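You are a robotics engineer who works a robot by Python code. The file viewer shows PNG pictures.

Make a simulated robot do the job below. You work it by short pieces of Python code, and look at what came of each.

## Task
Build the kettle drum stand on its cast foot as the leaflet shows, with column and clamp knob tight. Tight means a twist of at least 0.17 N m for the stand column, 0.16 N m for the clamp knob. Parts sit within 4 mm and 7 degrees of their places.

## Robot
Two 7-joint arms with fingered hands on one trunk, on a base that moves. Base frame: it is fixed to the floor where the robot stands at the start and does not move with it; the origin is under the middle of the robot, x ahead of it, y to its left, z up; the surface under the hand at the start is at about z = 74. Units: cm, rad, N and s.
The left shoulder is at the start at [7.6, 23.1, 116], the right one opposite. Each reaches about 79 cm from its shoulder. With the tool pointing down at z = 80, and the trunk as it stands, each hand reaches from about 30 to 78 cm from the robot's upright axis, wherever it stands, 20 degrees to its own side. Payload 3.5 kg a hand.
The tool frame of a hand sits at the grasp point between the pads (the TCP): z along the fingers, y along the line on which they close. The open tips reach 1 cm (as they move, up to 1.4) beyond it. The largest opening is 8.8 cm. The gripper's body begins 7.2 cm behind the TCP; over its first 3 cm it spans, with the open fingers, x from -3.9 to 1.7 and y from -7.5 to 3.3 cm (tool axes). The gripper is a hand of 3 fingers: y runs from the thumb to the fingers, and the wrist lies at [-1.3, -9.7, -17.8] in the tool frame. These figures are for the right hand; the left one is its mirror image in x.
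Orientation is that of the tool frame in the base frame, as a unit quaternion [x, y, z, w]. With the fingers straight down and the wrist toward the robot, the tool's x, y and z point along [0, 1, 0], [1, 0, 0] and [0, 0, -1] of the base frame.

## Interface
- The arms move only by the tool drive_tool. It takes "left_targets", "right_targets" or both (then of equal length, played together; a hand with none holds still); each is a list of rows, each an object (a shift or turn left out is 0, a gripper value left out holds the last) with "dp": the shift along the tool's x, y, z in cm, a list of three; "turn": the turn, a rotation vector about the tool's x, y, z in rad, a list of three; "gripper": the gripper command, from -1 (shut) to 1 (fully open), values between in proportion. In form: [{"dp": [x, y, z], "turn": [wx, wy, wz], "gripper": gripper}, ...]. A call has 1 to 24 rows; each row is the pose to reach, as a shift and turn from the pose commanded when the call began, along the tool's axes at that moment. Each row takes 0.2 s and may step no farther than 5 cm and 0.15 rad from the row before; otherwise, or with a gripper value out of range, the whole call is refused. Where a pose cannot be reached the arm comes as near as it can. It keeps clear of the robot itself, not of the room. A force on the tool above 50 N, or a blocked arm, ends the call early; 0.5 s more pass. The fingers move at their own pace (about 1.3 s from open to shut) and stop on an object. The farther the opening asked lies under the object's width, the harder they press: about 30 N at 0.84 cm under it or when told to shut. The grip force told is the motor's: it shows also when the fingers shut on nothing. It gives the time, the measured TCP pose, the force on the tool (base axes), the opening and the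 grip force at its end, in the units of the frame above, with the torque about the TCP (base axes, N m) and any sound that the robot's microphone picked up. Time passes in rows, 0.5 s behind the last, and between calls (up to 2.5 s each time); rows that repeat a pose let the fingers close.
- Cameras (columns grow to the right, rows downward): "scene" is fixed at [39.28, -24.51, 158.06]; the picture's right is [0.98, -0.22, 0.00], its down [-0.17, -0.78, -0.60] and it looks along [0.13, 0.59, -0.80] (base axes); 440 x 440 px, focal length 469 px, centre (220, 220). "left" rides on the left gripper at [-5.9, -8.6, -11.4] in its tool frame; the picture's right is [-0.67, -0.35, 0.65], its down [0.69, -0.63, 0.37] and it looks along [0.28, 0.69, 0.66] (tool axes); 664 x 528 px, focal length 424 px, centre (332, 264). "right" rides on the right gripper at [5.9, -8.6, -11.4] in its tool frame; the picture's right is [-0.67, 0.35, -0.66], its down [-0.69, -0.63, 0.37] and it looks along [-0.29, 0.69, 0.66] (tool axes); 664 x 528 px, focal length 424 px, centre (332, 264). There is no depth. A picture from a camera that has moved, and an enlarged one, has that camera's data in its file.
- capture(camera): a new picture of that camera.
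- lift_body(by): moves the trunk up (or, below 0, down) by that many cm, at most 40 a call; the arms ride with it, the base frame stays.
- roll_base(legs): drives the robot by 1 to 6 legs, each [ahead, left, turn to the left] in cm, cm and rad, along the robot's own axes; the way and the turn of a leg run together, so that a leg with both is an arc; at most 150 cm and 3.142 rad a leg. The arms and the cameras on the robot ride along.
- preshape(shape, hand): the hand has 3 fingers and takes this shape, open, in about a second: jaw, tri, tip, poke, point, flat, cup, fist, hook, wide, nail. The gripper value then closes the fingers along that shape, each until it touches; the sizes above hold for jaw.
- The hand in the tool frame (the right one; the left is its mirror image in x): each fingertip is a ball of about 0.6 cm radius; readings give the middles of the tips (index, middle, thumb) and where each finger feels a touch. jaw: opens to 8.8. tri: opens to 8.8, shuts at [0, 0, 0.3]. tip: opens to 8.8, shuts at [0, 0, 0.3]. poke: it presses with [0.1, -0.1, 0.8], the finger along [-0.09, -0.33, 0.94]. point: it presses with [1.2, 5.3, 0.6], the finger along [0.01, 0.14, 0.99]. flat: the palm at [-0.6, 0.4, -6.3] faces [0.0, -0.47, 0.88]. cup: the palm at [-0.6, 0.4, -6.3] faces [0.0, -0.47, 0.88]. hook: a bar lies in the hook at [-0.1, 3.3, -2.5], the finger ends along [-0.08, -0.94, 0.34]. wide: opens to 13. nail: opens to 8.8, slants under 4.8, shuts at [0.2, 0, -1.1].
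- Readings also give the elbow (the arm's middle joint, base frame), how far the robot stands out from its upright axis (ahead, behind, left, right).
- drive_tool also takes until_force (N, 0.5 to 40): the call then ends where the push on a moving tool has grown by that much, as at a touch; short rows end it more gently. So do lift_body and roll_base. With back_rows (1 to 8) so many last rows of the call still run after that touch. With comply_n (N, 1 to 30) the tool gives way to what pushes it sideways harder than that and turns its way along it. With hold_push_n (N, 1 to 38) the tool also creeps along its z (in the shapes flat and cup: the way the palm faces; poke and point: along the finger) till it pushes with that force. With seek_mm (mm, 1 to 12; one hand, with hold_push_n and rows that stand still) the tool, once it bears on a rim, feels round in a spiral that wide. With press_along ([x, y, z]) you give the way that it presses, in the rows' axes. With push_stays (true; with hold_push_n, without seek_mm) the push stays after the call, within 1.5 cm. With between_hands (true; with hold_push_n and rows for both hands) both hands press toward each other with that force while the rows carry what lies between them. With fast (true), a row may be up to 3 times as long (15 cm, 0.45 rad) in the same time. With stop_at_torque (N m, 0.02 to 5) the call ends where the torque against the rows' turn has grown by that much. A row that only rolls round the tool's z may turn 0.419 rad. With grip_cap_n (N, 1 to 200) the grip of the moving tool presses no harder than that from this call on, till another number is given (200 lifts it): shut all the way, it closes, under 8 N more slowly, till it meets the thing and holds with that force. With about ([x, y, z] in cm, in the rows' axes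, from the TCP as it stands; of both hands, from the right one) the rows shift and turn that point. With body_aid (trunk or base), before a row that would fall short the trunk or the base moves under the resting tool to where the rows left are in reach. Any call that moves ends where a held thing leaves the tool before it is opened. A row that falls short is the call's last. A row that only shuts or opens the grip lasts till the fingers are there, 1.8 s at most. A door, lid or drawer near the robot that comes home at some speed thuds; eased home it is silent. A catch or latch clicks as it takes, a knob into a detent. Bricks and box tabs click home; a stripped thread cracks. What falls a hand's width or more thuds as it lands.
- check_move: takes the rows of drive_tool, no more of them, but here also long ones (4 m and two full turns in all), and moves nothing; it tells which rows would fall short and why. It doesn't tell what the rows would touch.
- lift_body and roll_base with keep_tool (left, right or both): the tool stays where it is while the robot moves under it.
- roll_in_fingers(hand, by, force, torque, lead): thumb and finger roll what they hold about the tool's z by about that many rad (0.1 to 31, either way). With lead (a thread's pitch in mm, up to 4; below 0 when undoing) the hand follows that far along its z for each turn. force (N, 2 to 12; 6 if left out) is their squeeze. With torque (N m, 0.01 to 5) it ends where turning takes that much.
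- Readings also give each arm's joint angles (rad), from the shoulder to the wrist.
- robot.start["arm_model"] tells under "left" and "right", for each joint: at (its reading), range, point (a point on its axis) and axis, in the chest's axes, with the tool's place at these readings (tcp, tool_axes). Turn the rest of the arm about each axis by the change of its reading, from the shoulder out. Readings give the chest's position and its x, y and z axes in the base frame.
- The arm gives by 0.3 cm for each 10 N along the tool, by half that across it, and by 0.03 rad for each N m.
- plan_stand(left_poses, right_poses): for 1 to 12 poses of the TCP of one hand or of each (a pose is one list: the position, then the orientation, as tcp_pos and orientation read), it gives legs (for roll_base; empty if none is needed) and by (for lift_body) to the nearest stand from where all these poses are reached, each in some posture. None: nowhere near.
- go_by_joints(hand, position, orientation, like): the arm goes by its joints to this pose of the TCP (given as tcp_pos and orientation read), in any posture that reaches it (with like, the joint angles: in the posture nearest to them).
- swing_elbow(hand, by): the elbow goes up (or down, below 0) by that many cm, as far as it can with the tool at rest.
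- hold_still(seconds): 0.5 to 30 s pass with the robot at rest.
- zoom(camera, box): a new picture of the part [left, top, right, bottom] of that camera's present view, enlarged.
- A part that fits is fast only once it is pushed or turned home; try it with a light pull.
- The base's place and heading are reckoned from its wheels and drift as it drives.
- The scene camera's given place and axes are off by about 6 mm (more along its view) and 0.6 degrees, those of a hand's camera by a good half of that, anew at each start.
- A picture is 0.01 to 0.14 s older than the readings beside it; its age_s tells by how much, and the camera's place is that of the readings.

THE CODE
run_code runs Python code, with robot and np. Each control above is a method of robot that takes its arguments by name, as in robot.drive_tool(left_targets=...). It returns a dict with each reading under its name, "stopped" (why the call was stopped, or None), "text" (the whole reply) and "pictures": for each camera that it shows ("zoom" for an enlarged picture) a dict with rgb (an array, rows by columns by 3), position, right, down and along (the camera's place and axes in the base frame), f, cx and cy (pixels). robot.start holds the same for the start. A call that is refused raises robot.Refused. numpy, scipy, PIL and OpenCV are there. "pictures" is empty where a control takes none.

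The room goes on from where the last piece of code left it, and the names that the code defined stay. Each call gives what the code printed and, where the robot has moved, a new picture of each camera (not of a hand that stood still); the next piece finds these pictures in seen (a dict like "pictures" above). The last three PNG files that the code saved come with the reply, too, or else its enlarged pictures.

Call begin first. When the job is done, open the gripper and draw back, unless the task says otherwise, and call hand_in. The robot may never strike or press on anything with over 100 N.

Request:
begin()

```text
The code runs in /workdir/runs/start0.
t: 0.0
left_tcp_pos: [28.48, 37.61, 115.21]
left_orientation: [0.707, 0.707, 0.0, -0.001]
left_contact_force: [-0.3, 0.1, -0.4]
left_torque: [-0.01, 0.0, -0.01]
left_opening: 8.75
left_gripper_force: 0.0
left_shape: jaw
left_fingertips: [[-0.41, 4.94, 0.21], [0.89, 5.08, 0.32], [0.01, -4.94, 0.16]]
left_joint angles: [2.258, 0.098, 1.353, 2.44, 0.344, 2.56, 0.058]
left_elbow: [32.93, 13.96, 129.89]
right_tcp_pos: [33.84, 5.74, 107.16]
right_orientation: [0.707, 0.707, 0.0, -0.001]
right_contact_force: [0.1, 0.6, 1.6]
right_torque: [-0.01, 0.01, -0.02]
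right_opening: 8.77
right_gripper_force: 0.1
right_shape: jaw
right_fingertips: [[0.52, 4.93, 0.21], [-0.93, 5.03, 0.27], [0.09, -5.01, 0.08]]
right_joint angles: [2.231, 0.543, -1.349, 2.14, -2.316, 1.969, -1.702]
right_elbow: [33.41, -21.9, 131.69]
trunk travel left (down, up): [-21.4, 24.0]
robot x, y, heading: [-0.09, 0.3, 0.003]
stands out: [41.5, 23.0, 43.5, 30.1]
chest position: [1.89, -0.04, 113.63]
chest axes: [[0.9878, -0.0001, -0.1558], [0.0, 1.0, -0.0007], [0.1558, 0.0007, 0.9878]]
at 0 s; pictures: scene, right, left
```

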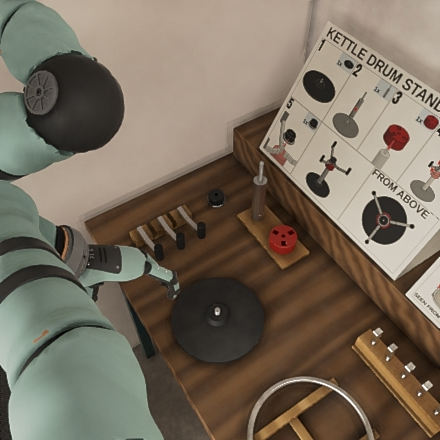

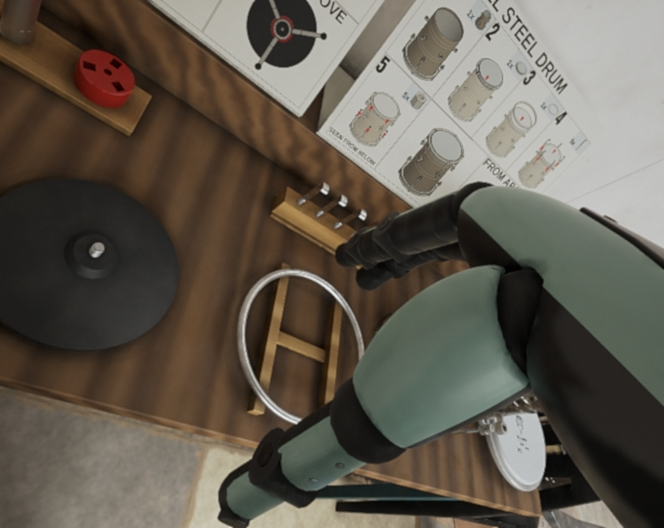

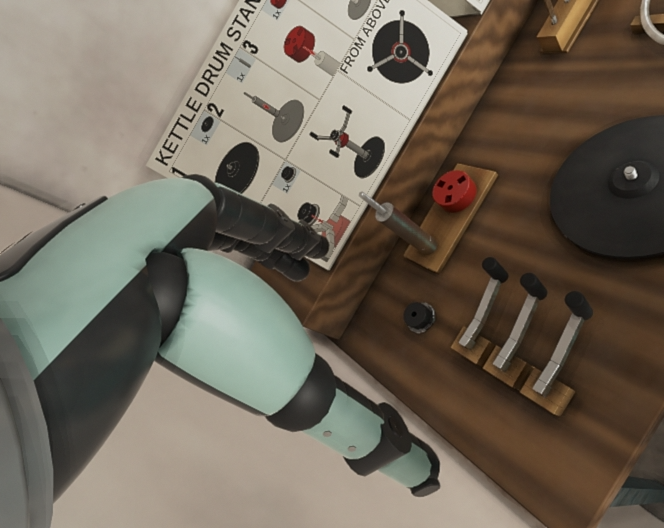

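```python
from PIL import Image
def sv(p,name):
    Image.fromarray(np.asarray(p['rgb']).astype('uint8')).save(name)
z=robot.zoom(camera='scene',box=[260,10,440,190]); sv(z['pictures']['zoom'],'a.png')
z=robot.zoom(camera='scene',box=[260,110,440,290]); sv(z['pictures']['zoom'],'b.png')
z=robot.zoom(camera='left',box=[140,0,470,280]); sv(z['pictures']['zoom'],'c.png')
print(robot.start.keys())
print(robot.start['arm_model'])
print({k:v for k,v in z['pictures']['zoom'].items() if k!='rgb'}, z['pictures']['zoom']['rgb'].shape)
```

```text
dict_keys(['stopped', 'text', 't', 'left_tcp_pos', 'left_orientation', 'left_contact_force', 'left_torque', 'left_opening', 'left_gripper_force', 'left_shape', 'left_fingertips', 'left_joint angles', 'left_elbow', 'right_tcp_pos', 'right_orientation', 'right_contact_force', 'right_torque', 'right_opening', 'right_gripper_force', 'right_shape', 'right_fingertips', 'right_joint angles', 'right_elbow', 'trunk travel left (down, up)', 'robot x, y, heading', 'stands out', 'chest position', 'chest axes', 'pictures', 'arm_model'])
{'left': {'at': [2.25881, 0.09826, 1.3528, 2.4391, 0.34418, 2.55987, 0.05829], 'range': [[-1.15192, 2.96706], [-0.40143, 2.56563], [-2.56563, 2.56563], [0.03491, 2.51327], [-2.86234, 2.86234], [-2.86234, 2.86234], [-3.00197, 3.00197]], 'point': [[3.66, 17.23, 0.09], [5.19, 23.0, 3.21], [12.01, 19.61, 8.06], [27.96, 14.08, 21.01], [24.2, 22.72, 22.82], [13.14, 38.68, 21.9], [17.1, 38.68, 18.09]], 'axis': [[0.0009, -0.9551, -0.2961], [-0.6371, -0.2288, 0.736], [-0.7553, 0.3755, -0.5371], [-0.6553, -0.4177, 0.6294], [0.5687, -0.8212, 0.0471], [-0.3949, -0.8648, 0.31], [-0.7203, -0.0008, 0.6936]], 'slides': [False, False, False, False, False, False, False], 'tcp': [25.52, 37.43, 5.87], 'tool_axes': [[-0.0004, 1.0, 0.0007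], [0.9875, 0.0003, 0.1578], [0.1578, 0.0007, -0.9875]]}, 'right': {'at': [2.23001, 0.54262, -1.34862, 2.14047, -2.31588, 1.96838, -1.7017], 'range': [[-1.15192, 2.96706], [-0.40143, 2.56563], [-2.56563, 2.56563], [0.03491, 2.51327], [-2.86234, 2.86234], [-2.86234, 2.86234], [-3.00197, 3.00197]], 'point': [[3.66, -17.38, 0.07], [5.23, -23.17, 3.14], [12.14, -23.66, 8.93], [28.42, -21.91, 22.52], [26.97, -12.53, 21.14], [19.77, 4.38, 14.82], [23.72, 4.39, 11.0]], 'axis': [[-0.0008, -0.9555, 0.2949], [0.6147, -0.233, -0.7535], [0.7655, -0.0541, 0.6412], [-0.6415, 0.0134, 0.767], [-0.3706, 0.87, -0.3252], [-0.2362, 0.1136, -0.965], [0.7196, 0.0009, -0.6943]], 'slides': [False, False, False, False, False, False, False], 'tcp': [32.12, 5.67, -1.22], 'tool_axes': [[-0.0006, 1.0, 0.0007], [0.9876, 0.0005, 0.1569], [0.1569, 0.0008, -0.9876]]}}
{'position': array([ 19.83,  31.7 , 126.5 ]), 'right': array([-0.3499, -0.67  , -0.6547]), 'down': array([-0.6292,  0.6859, -0.3656]), 'along': array([ 0.694 ,  0.284 , -0.6616]), 'f': 798.6, 'cx': 382.9, 'cy': 497.8, 'age_s': 0.128} (528, 664, 3)
at 0 s; pictures: a.png, b.png, c.png
```

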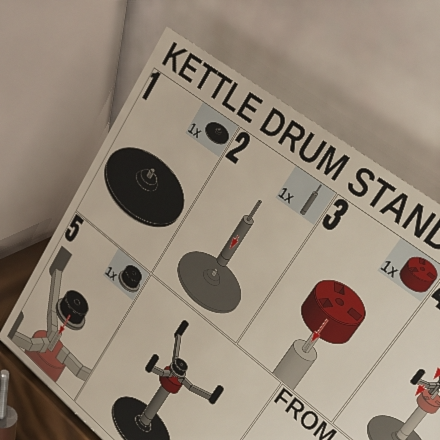

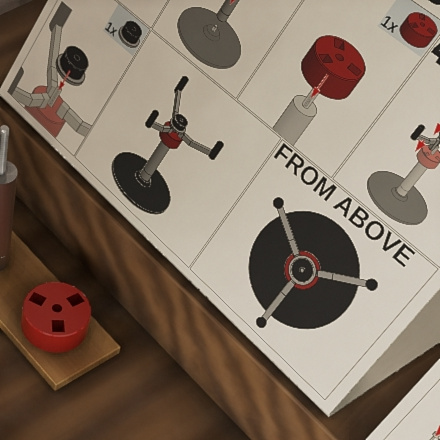

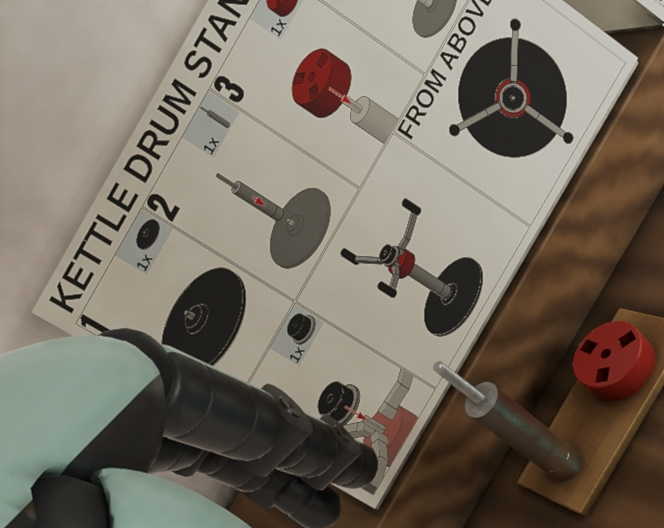

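```python
z=robot.zoom(camera='scene',box=[110,140,320,350]); sv(z['pictures']['zoom'],'a.png')
z=robot.zoom(camera='left',box=[390,240,610,420]); sv(z['pictures']['zoom'],'b.png')
z=robot.zoom(camera='left',box=[340,140,520,290]); sv(z['pictures']['zoom'],'c.png')
for c in ['scene','left','right']:
    print(c,{k:v for k,v in robot.start['pictures'][c].items() if k!='rgb'})
```

```text
scene {'position': array([ 39.28, -24.51, 158.06]), 'right': array([ 0.9757, -0.2192,  0.    ]), 'down': array([-0.1746, -0.7768, -0.605 ]), 'along': array([ 0.1326,  0.5903, -0.7962]), 'f': 468.8, 'cx': 220.0, 'cy': 220.0, 'age_s': 0.103}
left {'position': array([ 19.83,  31.7 , 126.5 ]), 'right': array([-0.3499, -0.67  , -0.6547]), 'down': array([-0.6292,  0.6859, -0.3656]), 'along': array([ 0.694 ,  0.284 , -0.6616]), 'f': 423.5, 'cx': 332.0, 'cy': 264.0, 'age_s': 0.128}
right {'position': array([ 25.16,  11.7 , 118.59]), 'right': array([ 0.3506, -0.6684,  0.656 ]), 'down': array([-0.6306, -0.6863, -0.3623]), 'along': array([ 0.6924, -0.2867, -0.6621]), 'f': 423.5, 'cx': 332.0, 'cy': 264.0, 'age_s': 0.126}
at 0 s; pictures: a.png, b.png, c.png
```

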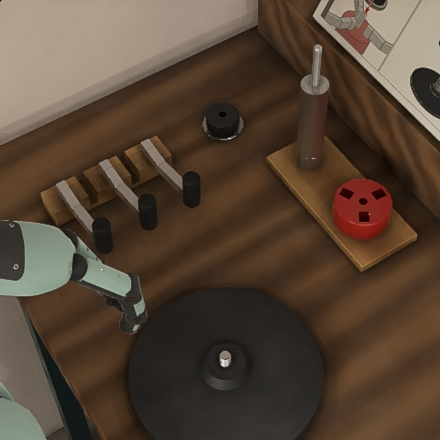

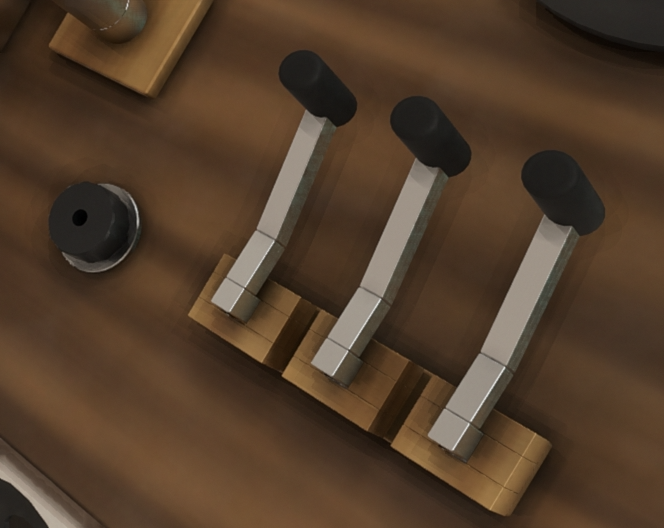

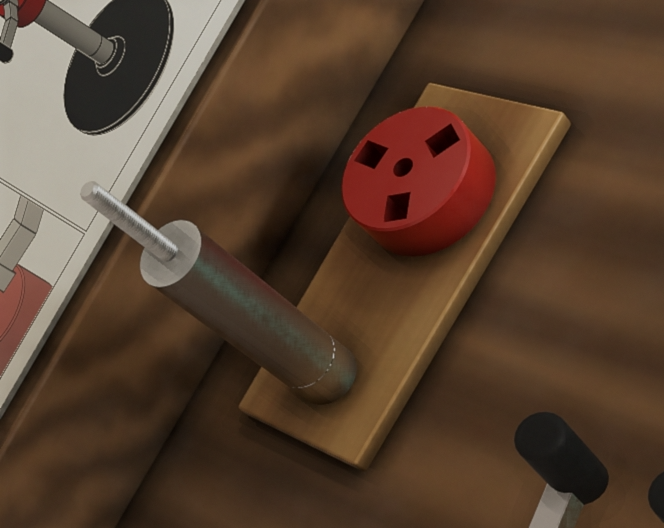

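```python
from scipy.spatial.transform import Rotation as Rot
import cv2
np.set_printoptions(precision=3,suppress=True,linewidth=160)
def ray(p,u,v):
    d=np.array(p['along'])+np.array(p['right'])*(u-p['cx'])/p['f']+np.array(p['down'])*(v-p['cy'])/p['f']
    return np.array(p['position'],float), d/np.linalg.norm(d)
def tri(obs):
    A=np.zeros((3,3));b=np.zeros(3);rs=[]
    for p,u,v in obs:
        o,d=ray(p,u,v);M=np.eye(3)-np.outer(d,d);A+=M;b+=M@o;rs.append((o,d))
    x=np.linalg.solve(A,b)
    return x,np.array([np.linalg.norm(np.cross(x-o,d)) for o,d in rs])
def onz(p,u,v,z):
    o,d=ray(p,u,v);return o+d*(z-o[2])/d[2]
def proj(p,X):
    r=np.array(X,float)-np.array(p['position']);zz=r@np.array(p['along'])
    return np.array([p['cx']+p['f']*(r@np.array(p['right']))/zz,p['cy']+p['f']*(r@np.array(p['down']))/zz])
S=robot.start['pictures']['scene'];L=robot.start['pictures']['left'];Rr=robot.start['pictures']['right']
def sz(u,v): return (110+u*210/440,140+v*210/440)
def lb(u,v): return (390+220/2+(u-332)*180/528,240+v*180/528)
def lc(u,v): return (340+90+(u-332)*150/528,140+v*150/528)
print('stud top',tri([(S,*sz(225,354)),(L,630,170),(Rr,97,246)]))
print('col top',tri([(S,*sz(318,46)),(L,*lc(90,189))]))
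print('col shoulder',tri([(S,*sz(315,86)),(L,*lc(170,254))]))
print('hub top',tri([(S,*sz(362,201)),(L,*lc(403,167)),(Rr,105,72)]))
print('knob top',tri([(S,*sz(222,114)),(L,*lb(80,217))]))
print('arm1 tip',tri([(S,*sz(191,176)),(L,*lb(300,70))]))
print('arm2 tip',tri([(S,*sz(148,199)),(L,*lb(414,118))]))
print('arm3 tip',tri([(S,*sz(101,224)),(L,*lb(548,174))]))
print('arm1 root',tri([(S,*sz(146,145)),(L,*lb(230,296))]))
print('arm2 root',tri([(S,*sz(105,164)),(L,*lb(332,358))]))
print('arm3 root',tri([(S,*sz(62,186)),(L,*lb(450,428))]))
print('board corner',tri([(S,*sz(362,268)),(L,*lc(568,119)),(Rr,130,131)]))
```

```text
stud top (array([47.638, 15.77 , 76.294]), array([0.388, 0.581, 0.835]))
col top (array([62.092, 38.246, 90.758]), array([0.442, 0.442]))
col shoulder (array([62.284, 38.288, 85.173]), array([0.59, 0.59]))
hub top (array([65.355, 30.178, 75.783]), array([0.703, 0.6  , 0.887]))
knob top (array([54.461, 46.301, 73.54 ]), array([0.521, 0.521]))
arm1 tip (array([48.445, 33.344, 80.164]), array([0.302, 0.302]))
arm2 tip (array([43.779, 31.6  , 79.939]), array([0.227, 0.227]))
arm3 tip (array([38.93 , 29.777, 79.825]), array([0.267, 0.267]))
arm1 root (array([45.19 , 42.28 , 75.234]), array([0.444, 0.444]))
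arm2 root (array([40.416, 40.545, 75.228]), array([0.309, 0.309]))
arm3 root (array([35.626, 38.711, 75.123]), array([0.313, 0.313]))
board corner (array([63.834, 24.1  , 72.656]), array([0.592, 0.409, 0.807]))
at 0 s; pictures: none, as the robot has not moved
```

```python
for n,(u,v) in dict(tblcorner=(84,222),tblfront=(213,438),backcorner=(234,153),ledgefoot=(380,335)).items():
    print(n,onz(S,u,v,72))
print('leaf TL',tri([(S,328,21),(L,*(305+(33-332)*280/528,313*280/528))]))
print('leaf BL',tri([(S,260,149),(L,*(305+(377-332)*280/528,507*280/528))]))
print('leaf BR',tri([(S,396,279),(L,*(305+(637-332)*280/528,60*280/528)),(Rr,300,117)]))
print('ledge corner',tri([(S,234,153),(L,338,338)]))
print('foot edges',[onz(S,u,v,73) for u,v in [(171,318),(265,318),(218,277),(218,363)]])
print(robot.start['text'])
```

```text
tblcorner [22.99  45.583 72.   ]
tblfront [42.222 -5.953 72.   ]
backcorner [61.918 59.736 72.   ]
ledgefoot [77.797  5.093 72.   ]
leaf TL (array([ 79.328,  56.479, 108.567]), array([0.633, 0.633]))
leaf BL (array([66.11 , 51.368, 81.368]), array([0.681, 0.681]))
leaf BR (array([81.087, 11.567, 81.835]), array([0.221, 0.381, 0.35 ]))
ledge corner (array([62.297, 60.487, 71.918]), array([0.548, 0.548]))
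foot edges [array([38.738, 17.051, 73.   ]), array([56.774, 12.999, 73.   ]), array([49.765, 24.074, 73.   ]), array([45.8  ,  6.217, 73.   ])]
t: 0.0
left_tcp_pos: [28.48, 37.61, 115.21]
left_orientation: [0.707, 0.707, 0.0, -0.001]
left_contact_force: [-0.3, 0.1, -0.4]
left_torque: [-0.01, 0.0, -0.01]
left_opening: 8.75
left_gripper_force: 0.0
left_shape: jaw
left_fingertips: [[-0.41, 4.94, 0.21], [0.89, 5.08, 0.32], [0.01, -4.94, 0.16]]
left_joint angles: [2.258, 0.098, 1.353, 2.44, 0.344, 2.56, 0.058]
left_elbow: [32.93, 13.96, 129.89]
right_tcp_pos: [33.84, 5.74, 107.16]
right_orientation: [0.707, 0.707, 0.0, -0.001]
right_contact_force: [0.1, 0.6, 1.6]
right_torque: [-0.01, 0.01, -0.02]
right_opening: 8.77
right_gripper_force: 0.1
right_shape: jaw
right_fingertips: [[0.52, 4.93, 0.21], [-0.93, 5.03, 0.27], [0.09, -5.01, 0.08]]
right_joint angles: [2.231, 0.543, -1.349, 2.14, -2.316, 1.969, -1.702]
right_elbow: [33.41, -21.9, 131.69]
trunk travel left (down, up): [-21.4, 24.0]
robot x, y, heading: [-0.09, 0.3, 0.003]
stands out: [41.5, 23.0, 43.5, 30.1]
chest position: [1.89, -0.04, 113.63]
chest axes: [[0.9878, -0.0001, -0.1558], [0.0, 1.0, -0.0007], [0.1558, 0.0007, 0.9878]]
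at 0 s; pictures: none, as the robot has not moved
```

```python
last=robot.start
LOG=[]
def upd(r):
    global last
    if 'left_tcp_pos' in r: last=r
    return r
def pose(h,r=None):
    r=r or last
    return np.array(r[h+'_tcp_pos'],float),Rot.from_quat(r[h+'_orientation']).as_matrix()
R0=np.array([[0,1,0],[1,0,0],[0,0,-1.]])
def Rz(a): return Rot.from_euler('z',a,degrees=True).as_matrix()
def Rdown(yaw,pitch=0,roll=0):
    # yaw about base z (deg); pitch>0 tips the fingers forward (away from wrist side)
    return Rz(yaw)@Rot.from_euler('y',-pitch,degrees=True).as_matrix()@Rot.from_euler('x',roll,degrees=True).as_matrix()@R0
def yawof(R): return np.degrees(np.arctan2(R[1,1],R[0,1]))
def mkrows(h,p,R=None,grip=None,step=3.0,rstep=0.1,hold=0):
    p0,Ra=pose(h)
    p=p0 if p is None else np.array(p,float)
    R=Ra if R is None else R
    dp=Ra.T@(p-p0); w=Rot.from_matrix(Ra.T@R).as_rotvec()
    n=int(max(1,np.ceil(np.linalg.norm(dp)/step),np.ceil(np.linalg.norm(w)/rstep)))
    rows=[{'dp':(dp*(i+1)/n).tolist(),'turn':(w*(i+1)/n).tolist()} for i in range(n)]
    rows+= [dict(rows[-1]) for _ in range(hold)]
    if grip is not None:
        for r in rows: r['gripper']=grip
    return rows
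def st(h,r=None):
    r=r or last
    p,R=pose(h,r)
    print(f"{h} t={r['t']} p={p} yaw={yawof(R):.1f} z={R[:,2]} F={r[h+'_contact_force']} T={r[h+'_torque']} open={r[h+'_opening']} gf={r[h+'_gripper_force']} elbow={r[h+'_elbow']} q={r[h+'_joint angles']} stopped={r.get('stopped')}")
def drive(h,rows,**kw):
    return upd(robot.drive_tool(**{h+'_targets':rows},**kw))
def goto(h,p,R=None,grip=None,step=3.0,rstep=0.1,hold=0,quiet=False,**kw):
    while True:
        rows=mkrows(h,p,R,grip,step,rstep,hold)
        more=len(rows)>24
        r=drive(h,rows[:24],**kw)
        if r['stopped'] or not more: break
    if not quiet or r['stopped']: st(h)
    return r
def chk(h,p,R=None):
    rows=mkrows(h,p,R,step=5,rstep=0.15)
    if len(rows)>24: rows=mkrows(h,p,R,step=10,rstep=0.3)
    r=robot.check_move(**{h+'_targets':rows}); print(r['text']); return r
def cap(c,name=None):
    r=robot.capture(camera=c); p=r['pictures'][c]
    p=dict(p); p['cam']=c
    if c!='scene': p['tool']=pose(c)
    LOG.append(p)
    if name: sv(p,name)
    return p
chk('right',[40,8,107],Rdown(35,10))
r=goto('right',[38,5,107],Rdown(35,10))
print(r['text'])
p=cap('right')
```

```text
every row is in reach
right fingertips at the last pose, as now bent (base frame): [[43.5, 11.2, 107.9], [44.4, 10.1, 107.8], [35.8, 5.2, 106.2]]
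right t=2.5 p=[ 37.78   4.9  107.18] yaw=35.2 z=[ 0.142  0.101 -0.985] F=[0.3, -0.2, -0.7] T=[-0.01, -0.02, 0.03] open=8.78 gf=0.1 elbow=[34.58, -30.97, 127.66] q=[2.033, 0.808, -1.342, 2.302, -2.466, 1.461, -2.046] stopped=None
t: 2.5
left_tcp_pos: [28.49, 37.57, 115.21]
left_orientation: [0.707, 0.707, 0.0, -0.001]
left_contact_force: [0.4, 0.5, -0.4]
left_torque: [0.01, 0.01, 0.03]
left_opening: 8.75
left_gripper_force: 0.2
left_shape: jaw
left_fingertips: [[-0.41, 4.94, 0.21], [0.89, 5.08, 0.32], [0.01, -4.94, 0.16]]
left_joint angles: [2.258, 0.099, 1.353, 2.438, 0.344, 2.56, 0.059]
left_elbow: [32.78, 14.02, 129.77]
right_tcp_pos: [37.78, 4.9, 107.18]
right_orientation: [0.458, 0.884, 0.078, 0.04]
right_contact_force: [0.3, -0.2, -0.7]
right_torque: [-0.01, -0.02, 0.03]
right_opening: 8.78
right_gripper_force: 0.1
right_shape: jaw
right_fingertips: [[0.52, 4.93, 0.21], [-0.93, 5.03, 0.27], [0.09, -5.01, 0.08]]
right_joint angles: [2.033, 0.808, -1.342, 2.302, -2.466, 1.461, -2.046]
right_elbow: [34.58, -30.97, 127.66]
right joints allow a turn about the tool's z of: [1.047, -0.698]
trunk travel left (down, up): [-21.4, 24.0]
robot x, y, heading: [-0.09, 0.3, 0.003]
stands out: [43.7, 23.0, 43.5, 37.2]
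chest position: [1.9, -0.09, 113.63]
chest axes: [[0.9878, 0.0, -0.1559], [0.0, 1.0, -0.0002], [0.1559, 0.0002, 0.9878]]
at 2 s; pictures: scene, right
```

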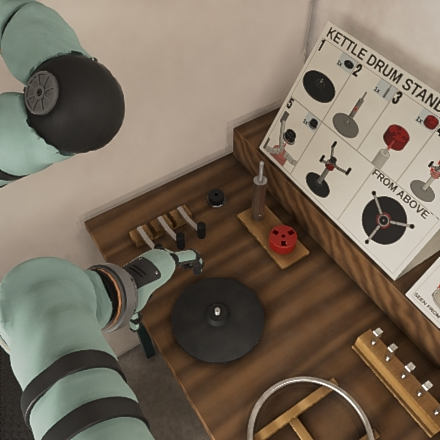

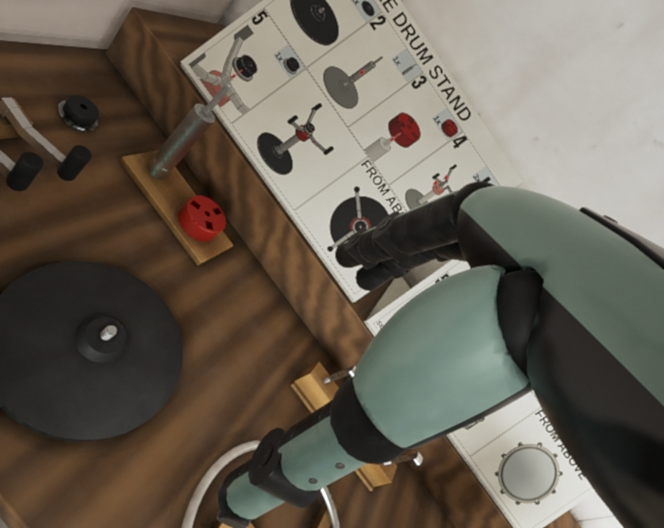

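```python
goto('right',[48,5,105],Rdown(22,15))
p=cap('right','a.png')
u=proj(p,[86,25,97]);print(u)
z=robot.zoom(camera='right',box=[int(u[0]-90),max(0,int(u[1]-70)),int(u[0]+90),int(u[1]+70)]); sv(z['pictures']['zoom'],'b.png')
```

```text
right t=3.5 p=[ 41.01   5.08 106.57] yaw=30.9 z=[ 0.168  0.099 -0.981] F=[-0.4, -0.3, 0.4] T=[0.02, 0.02, 0.04] open=8.78 gf=0.0 elbow=[34.87, -30.72, 126.85] q=[2.025, 0.796, -1.379, 2.231, -2.515, 1.466, -2.033] stopped=stopped in row 3 (right hand): the arm was blocked; the commanded pose is now the measured one
[381.013 158.977]
at 3 s; hardest press of base, trunk or arm so far: 58 N; pictures: scene, right, a.png, b.png
```

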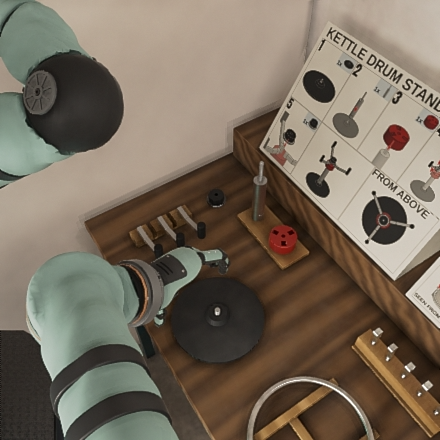

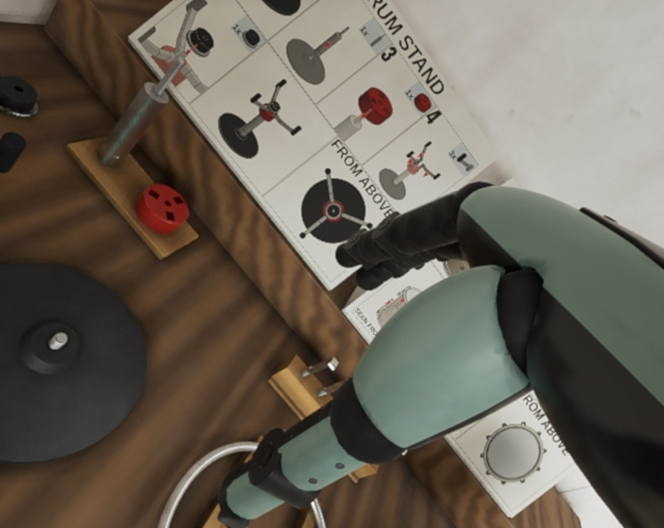

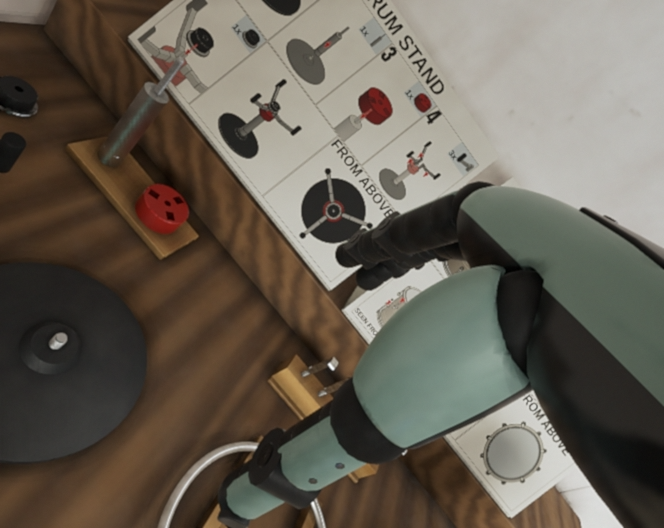

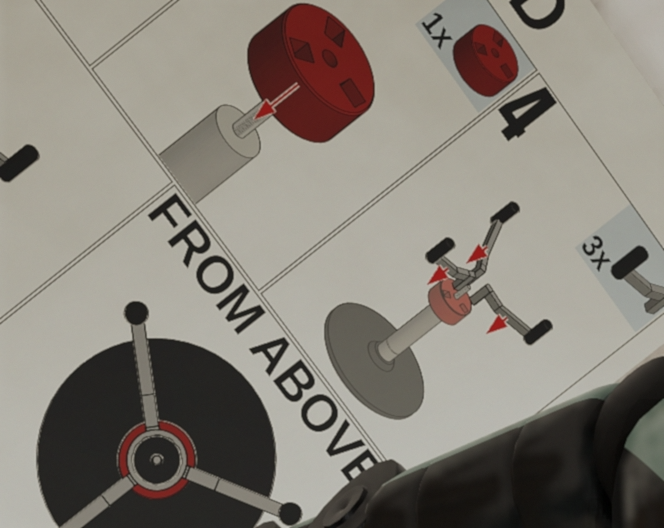

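```python
print(last['text'])
s=cap('scene')
a=np.asarray(S['rgb']).astype(float);b=np.asarray(s['rgb']).astype(float)
Image.fromarray(np.hstack([a,b,np.clip(np.abs(a-b)*4,0,255)]).astype('uint8')).save('a.png')
def fk(h,r=None):
    r=r or last
    m=robot.start['arm_model'][h]; q=np.array(r[h+'_joint angles'])-np.array(m['at'])
    T=np.eye(4); pts=[];axs=[]
    for i in range(7):
        pt=np.array(m['point'][i]);ax=np.array(m['axis'][i]);ax=ax/np.linalg.norm(ax)
        pts.append(T[:3,:3]@pt+T[:3,3]);axs.append(T[:3,:3]@ax)
        Ri=Rot.from_rotvec(ax*q[i]).as_matrix();Ti=np.eye(4);Ti[:3,:3]=Ri;Ti[:3,3]=pt-Ri@pt
        T=T@Ti
    pts.append(T[:3,:3]@np.array(m['tcp'])+T[:3,3])
    C=np.array(r['chest axes']).T;c=np.array(r['chest position'])
    return np.array([C@x+c for x in pts])
print(fk('right'));print(fk('left'))
```

```text
t: 3.5
left_tcp_pos: [28.27, 37.55, 115.27]
left_orientation: [0.707, 0.708, 0.0, 0.0]
left_contact_force: [0.7, 0.9, 0.5]
left_torque: [0.01, -0.03, 0.02]
left_opening: 8.75
left_gripper_force: 0.0
left_shape: jaw
left_fingertips: [[-0.41, 4.94, 0.21], [0.89, 5.08, 0.32], [0.01, -4.94, 0.16]]
left_joint angles: [2.274, 0.105, 1.346, 2.435, 0.333, 2.557, 0.059]
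left_elbow: [32.71, 14.33, 130.37]
right_tcp_pos: [41.01, 5.08, 106.57]
right_orientation: [0.491, 0.866, 0.085, 0.049]
right_contact_force: [-0.4, -0.3, 0.4]
right_torque: [0.02, 0.02, 0.04]
right_opening: 8.78
right_gripper_force: 0.0
right_shape: jaw
right_fingertips: [[0.52, 4.93, 0.21], [-0.93, 5.03, 0.27], [0.09, -5.01, 0.08]]
right_joint angles: [2.025, 0.796, -1.379, 2.231, -2.515, 1.466, -2.033]
right_elbow: [34.87, -30.72, 126.85]
right joints allow a turn about the tool's z of: [1.047, -0.698]
the left upper arm leant on something, up to 61 N
trunk travel left (down, up): [-21.2, 24.3]
robot x, y, heading: [-0.09, 0.3, 0.003]
stands out: [47.0, 23.0, 43.5, 36.9]
chest position: [2.09, 0.05, 113.33]
chest axes: [[0.9872, 0.0, -0.1594], [0.0, 1.0, -0.0003], [0.1594, 0.0003, 0.9872]]
hardest press of base, trunk or arm so far: 58 N
stops so far: 1
stopped in row 3 (right hand): the arm was blocked; the commanded pose is now the measured one
[[  5.714 -17.33  112.821]
 [  7.915 -23.221 115.242]
 [ 15.681 -26.299 118.666]
 [ 34.824 -30.771 126.809]
 [ 35.094 -21.217 126.   ]
 [ 30.193  -2.786 122.26 ]
 [ 33.714  -0.68  118.605]
 [ 40.703   4.952 106.732]]
[[  5.717  17.28  112.83 ]
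 [  7.71   23.044 115.69 ]
 [ 15.159  19.68  119.526]
 [ 32.797  14.209 130.091]
 [ 29.325  22.837 132.448]
 [ 18.231  38.783 133.17 ]
 [ 21.556  38.776 128.795]
 [ 27.991  37.5   115.426]]
at 3 s; hardest press of base, trunk or arm so far: 58 N; pictures: a.png
```

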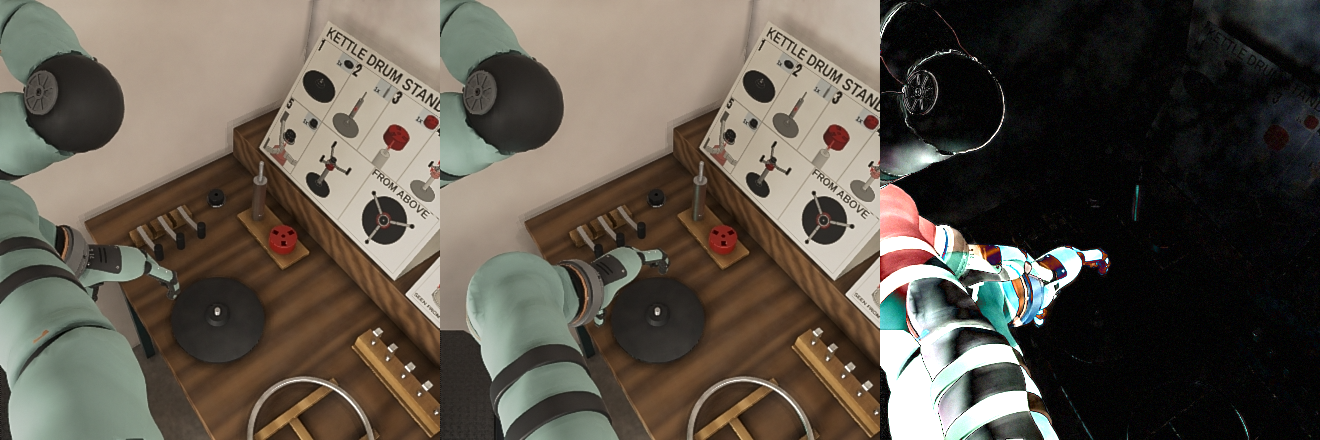

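```python
z=robot.zoom(camera='scene',box=[0,180,220,400]); sv(z['pictures']['zoom'],'a.png')
z=robot.zoom(camera='scene',box=[0,0,220,220]); sv(z['pictures']['zoom'],'b.png')
l=cap('left','c.png')
print('room corner scene rays',[onz(S,312,3,zz) for zz in (100,110,120)])
def plane(p,a,b):
    o,d1=ray(p,*a);_,d2=ray(p,*b);n=np.cross(d1,d2);n/=np.linalg.norm(n);return n,n@o
def line2(P1,P2,fix,val):
    A=np.array([P1[0],P2[0],np.eye(3)[fix]]);return np.linalg.solve(A,[P1[1],P2[1],val])
P1=plane(S,(312,3),(305,50));P2=plane(L,(0,178),(58,207))
print([line2(P1,P2,2,zz) for zz in (80,100,120)])
```

```text
room corner scene rays [array([ 84.825,  77.498, 100.   ]), array([ 76.981,  59.928, 110.   ]), array([ 69.136,  42.359, 120.   ])]
[array([83.777, 74.568, 80.   ]), array([ 82.376,  71.927, 100.   ]), array([ 80.975,  69.286, 120.   ])]
at 3 s; hardest press of base, trunk or arm so far: 58 N; pictures: a.png, b.png, c.png
```

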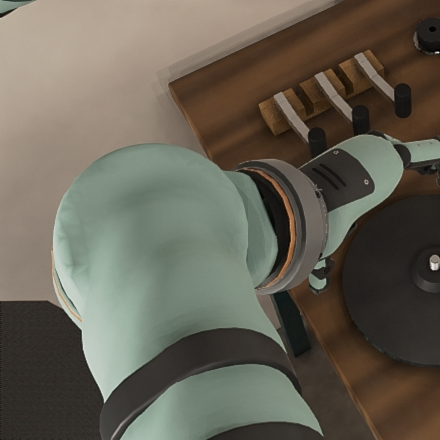

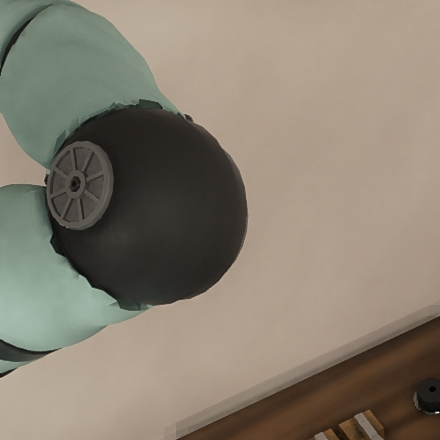

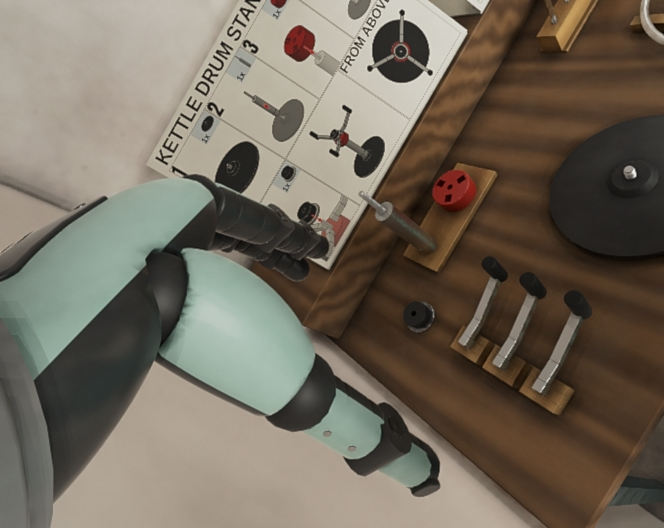

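```python
r=upd(robot.swing_elbow(hand='left',by=-6)); print(r['text'])
print(fk('left'))
print([onz(S,28,332,zz) for zz in (20,30,40)])
print('table right end',onz(Rr,540,515,72), 'front',onz(Rr,0,385,72),onz(Rr,300,450,72))
```

```text
t: 4.4
left_tcp_pos: [28.34, 37.61, 115.24]
left_orientation: [0.707, 0.707, 0.0, -0.001]
left_contact_force: [0.3, 0.5, -0.9]
left_torque: [-0.01, -0.03, 0.0]
left_opening: 8.75
left_gripper_force: 0.1
left_shape: jaw
left_fingertips: [[-0.41, 4.94, 0.21], [0.89, 5.08, 0.32], [0.01, -4.94, 0.16]]
left_joint angles: [2.213, 0.127, 1.286, 2.423, 0.154, 2.77, -0.134]
left_elbow: [34.2, 15.3, 128.05]
left hand out of reach, approached as far as the arm can: row 1
right_tcp_pos: [41.04, 5.05, 106.59]
right_orientation: [0.491, 0.866, 0.085, 0.049]
right_contact_force: [0.2, -0.2, -0.6]
right_torque: [0.0, -0.03, 0.02]
right_opening: 8.78
right_gripper_force: 0.1
right_shape: jaw
right_fingertips: [[0.52, 4.93, 0.21], [-0.93, 5.03, 0.27], [0.09, -5.01, 0.08]]
right_joint angles: [2.037, 0.801, -1.372, 2.231, -2.503, 1.47, -2.04]
right_elbow: [34.74, -30.68, 126.8]
the left upper arm leant on something, up to 44 N
trunk travel left (down, up): [-21.2, 24.3]
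robot x, y, heading: [-0.09, 0.3, 0.003]
stands out: [47.0, 23.0, 43.8, 36.9]
chest position: [2.11, 0.08, 112.85]
chest axes: [[0.9865, -0.0001, -0.1641], [0.0, 1.0, -0.0003], [0.1641, 0.0003, 0.9865]]
hardest press of base, trunk or arm so far: 58 N
stops so far: 1
[[  5.735  17.31  112.333]
 [  7.801  23.102 115.081]
 [ 15.578  20.042 118.502]
 [ 33.898  15.224 128.191]
 [ 30.098  23.535 131.116]
 [ 18.251  38.821 133.087]
 [ 21.57   38.817 128.706]
 [ 27.984  37.551 115.325]]
[array([-6.026, 48.06 , 20.   ]), array([-2.745, 42.804, 30.   ]), array([ 0.537, 37.547, 40.   ])]
table right end [ 66.392 -74.127  72.   ] front [33.801 13.2   72.   ] [ 45.97  -17.064  72.   ]
at 4 s; hardest press of base, trunk or arm so far: 58 N; pictures: scene
```

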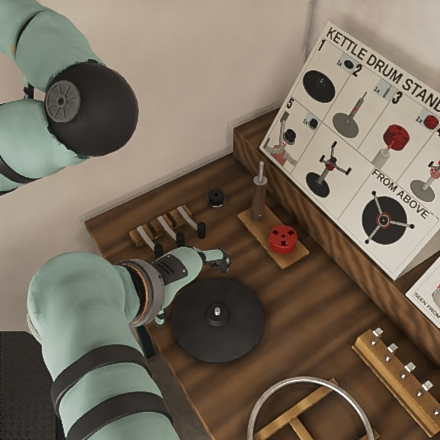

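```python
r=upd(robot.hold_still(seconds=1)); print(r['text'])
```

```text
t: 5.4
left_tcp_pos: [28.38, 37.61, 115.23]
left_orientation: [0.707, 0.707, -0.001, -0.001]
left_contact_force: [1.5, 0.4, -0.2]
left_mean force: [0.04, 0.01, 0.07]
left_torque: [0.0, -0.02, -0.01]
left_opening: 8.75
left_gripper_force: 0.0
left_shape: jaw
left_fingertips: [[-0.41, 4.94, 0.21], [0.89, 5.08, 0.32], [0.01, -4.94, 0.16]]
left_joint angles: [2.213, 0.127, 1.286, 2.423, 0.155, 2.768, -0.134]
left_elbow: [34.2, 15.3, 128.05]
right_tcp_pos: [41.1, 4.99, 106.55]
right_orientation: [0.491, 0.866, 0.085, 0.049]
right_contact_force: [-0.6, 0.4, -0.3]
right_mean force: [-0.05, 0.26, 0.35]
right_torque: [-0.02, -0.02, -0.01]
right_opening: 8.78
right_gripper_force: 0.0
right_shape: jaw
right_fingertips: [[0.52, 4.93, 0.21], [-0.93, 5.03, 0.27], [0.09, -5.01, 0.08]]
right_joint angles: [2.037, 0.801, -1.372, 2.231, -2.503, 1.47, -2.04]
right_elbow: [34.9, -30.88, 126.61]
trunk travel left (down, up): [-20.8, 24.7]
robot x, y, heading: [-0.09, 0.3, 0.003]
stands out: [47.1, 23.0, 43.8, 36.9]
chest position: [2.13, 0.08, 112.85]
chest axes: [[0.9864, -0.0001, -0.1642], [0.0, 1.0, -0.0003], [0.1642, 0.0003, 0.9864]]
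hardest press of base, trunk or arm so far: 58 N
stops so far: 1
at 5 s; hardest press of base, trunk or arm so far: 58 N; pictures: scene
```

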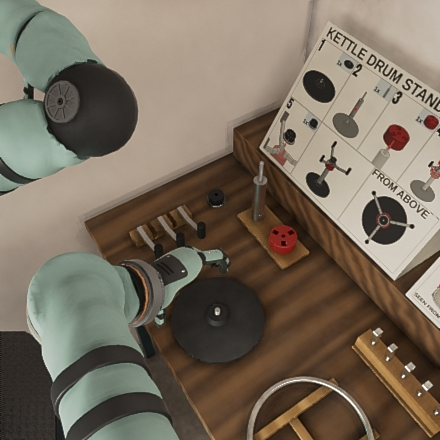

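```python
def ex(r):
    keep=[l for l in r['text'].split('\n') if not any(l.startswith(h+'_'+k) for h in('left','right') for k in ('tcp_pos','orientation','contact_force','torque','opening','gripper_force','shape','fingertips','joint','elbow')) and not l.startswith(('t:','chest axes','hardest','stops so'))]
    print(' | '.join(keep))
r=goto('left',[31,36,110],Rdown(0),step=1.5); ex(r)
print(fk('left')[[3,5]])
```

```text
left t=7.6 p=[ 30.51  36.31 111.21] yaw=0.0 z=[-0.001  0.001 -1.   ] F=[-0.3, 0.7, 0.7] T=[-0.02, -0.02, -0.02] open=8.75 gf=0.0 elbow=[35.29, 13.52, 123.76] q=[2.073, 0.026, 1.361, 2.519, 0.248, 2.843, -0.168] stopped=None
left hand out of reach, approached as far as the arm can: row 5 (row 5: joint 4, 6 at its end (1 is at the shoulder); short by 1.3 cm and 0.0 rad) | left joints allow a turn about the tool's z of: [3.665, 0.0] | trunk travel left (down, up): [-20.8, 24.7] | robot x, y, heading: [-0.09, 0.3, 0.003] | stands out: [47.1, 23.0, 42.5, 36.9] | chest position: [2.14, 0.03, 113.29]
[[ 35.38   13.543 123.662]
 [ 20.396  37.422 129.21 ]]
at 8 s; hardest press of base, trunk or arm so far: 58 N; pictures: scene, left
```

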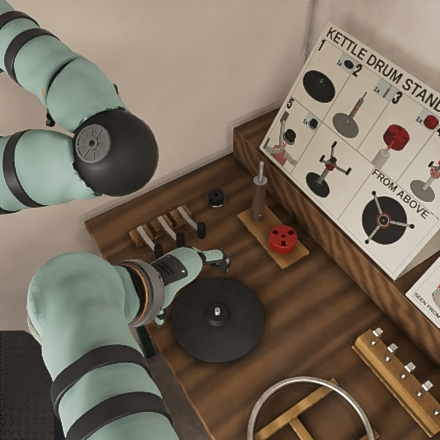

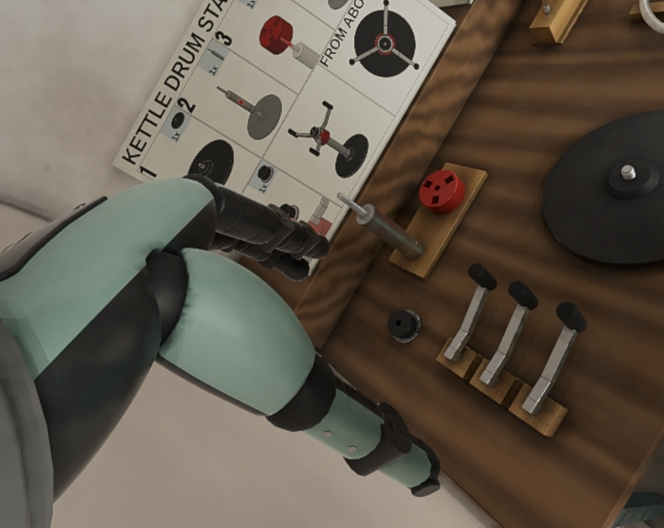

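```python
l=cap('left')
chk('right',[38,-18,107],Rdown(-40,-10))
r=goto('right',[38,-18,107],Rdown(-40,-10),step=2,rstep=0.1); ex(r)
p=cap('right')
```

```text
every row is in reach
right fingertips at the last pose, as now bent (base frame): [[41.9, -20.7, 105.9], [41.1, -21.8, 105.8], [34.2, -14.8, 107.7]]
right t=10.7 p=[ 37.88 -18.06 106.83] yaw=-39.9 z=[-0.133  0.11  -0.985] F=[-1.1, 0.6, 0.3] T=[0.01, -0.01, 0.0] open=8.78 gf=0.1 elbow=[26.0, -43.06, 128.8] q=[2.119, 1.302, -1.44, 2.367, -2.173, 2.108, -1.698] stopped=None
right joints allow a turn about the tool's z of: [5.236, -1.396] | trunk travel left (down, up): [-20.8, 24.7] | robot x, y, heading: [-0.09, 0.3, 0.003] | stands out: [43.4, 23.0, 42.4, 49.7] | chest position: [2.28, -0.16, 112.79]
at 11 s; hardest press of base, trunk or arm so far: 58 N; pictures: scene, right
```

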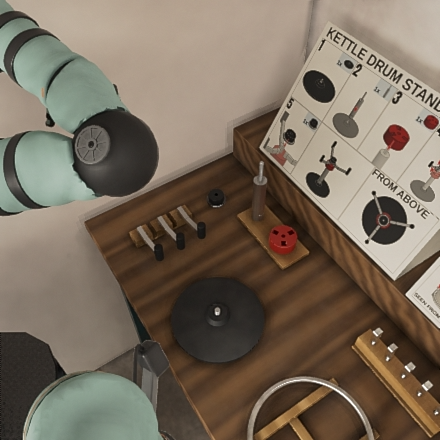

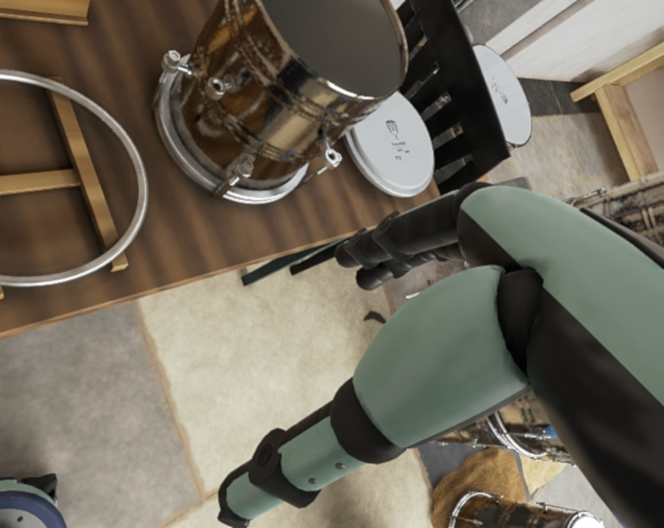

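```python
print('drum bottom',onz(p,235,128,74),[onz(p,330,25,zz) for zz in (88,92,96,100)])
print('floor things',onz(p,440,500,0),onz(p,460,440,0),onz(p,245,280,0),onz(p,55,490,10))
print('edge',onz(p,0,335,72),onz(p,330,240,72))
```

```text
drum bottom [ 68.758 -29.985  74.   ] [array([ 76.438, -35.954,  88.   ]), array([ 71.37 , -32.583,  92.   ]), array([ 66.303, -29.213,  96.   ]), array([ 61.235, -25.842, 100.   ])]
floor things [ -10.865 -141.119    0.   ] [   7.54  -157.467    0.   ] [ 67.763 -65.509   0.   ] [ 19.005 -18.306  10.   ]
edge [42.43  -8.245 72.   ] [ 55.981 -45.475  72.   ]
at 11 s; hardest press of base, trunk or arm so far: 58 N; pictures: none, as the robot has not moved
```

```python
r=upd(robot.roll_base(legs=[[8.5,-18,0],[0,0,0.353]])); st('left'); st('right'); ex(r)
```

```text
left t=13.4 p=[ 24.56  26.42 111.31] yaw=20.1 z=[-0.003 -0.    -1.   ] F=[0.1, 0.4, -0.1] T=[0.03, -0.01, 0.01] open=8.75 gf=0.1 elbow=[37.01, 7.17, 123.73] q=[2.094, 0.033, 1.349, 2.512, 0.234, 2.838, -0.162] stopped=None
right t=13.4 p=[ 50.23 -21.85 106.81] yaw=-19.8 z=[-0.167  0.061 -0.984] F=[-0.2, 0.4, -0.4] T=[-0.05, -0.02, -0.01] open=8.78 gf=0.0 elbow=[47.94, -49.29, 128.81] q=[2.117, 1.302, -1.44, 2.367, -2.173, 2.107, -1.698] stopped=None
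trunk travel left (down, up): [-20.6, 24.8] | robot x, y, heading: [8.38, -17.88, 0.355] | stands out: [43.4, 25.6, 42.3, 49.8] | chest position: [10.55, -17.16, 112.7]
at 13 s; hardest press of base, trunk or arm so far: 58 N; pictures: scene, right, left
```

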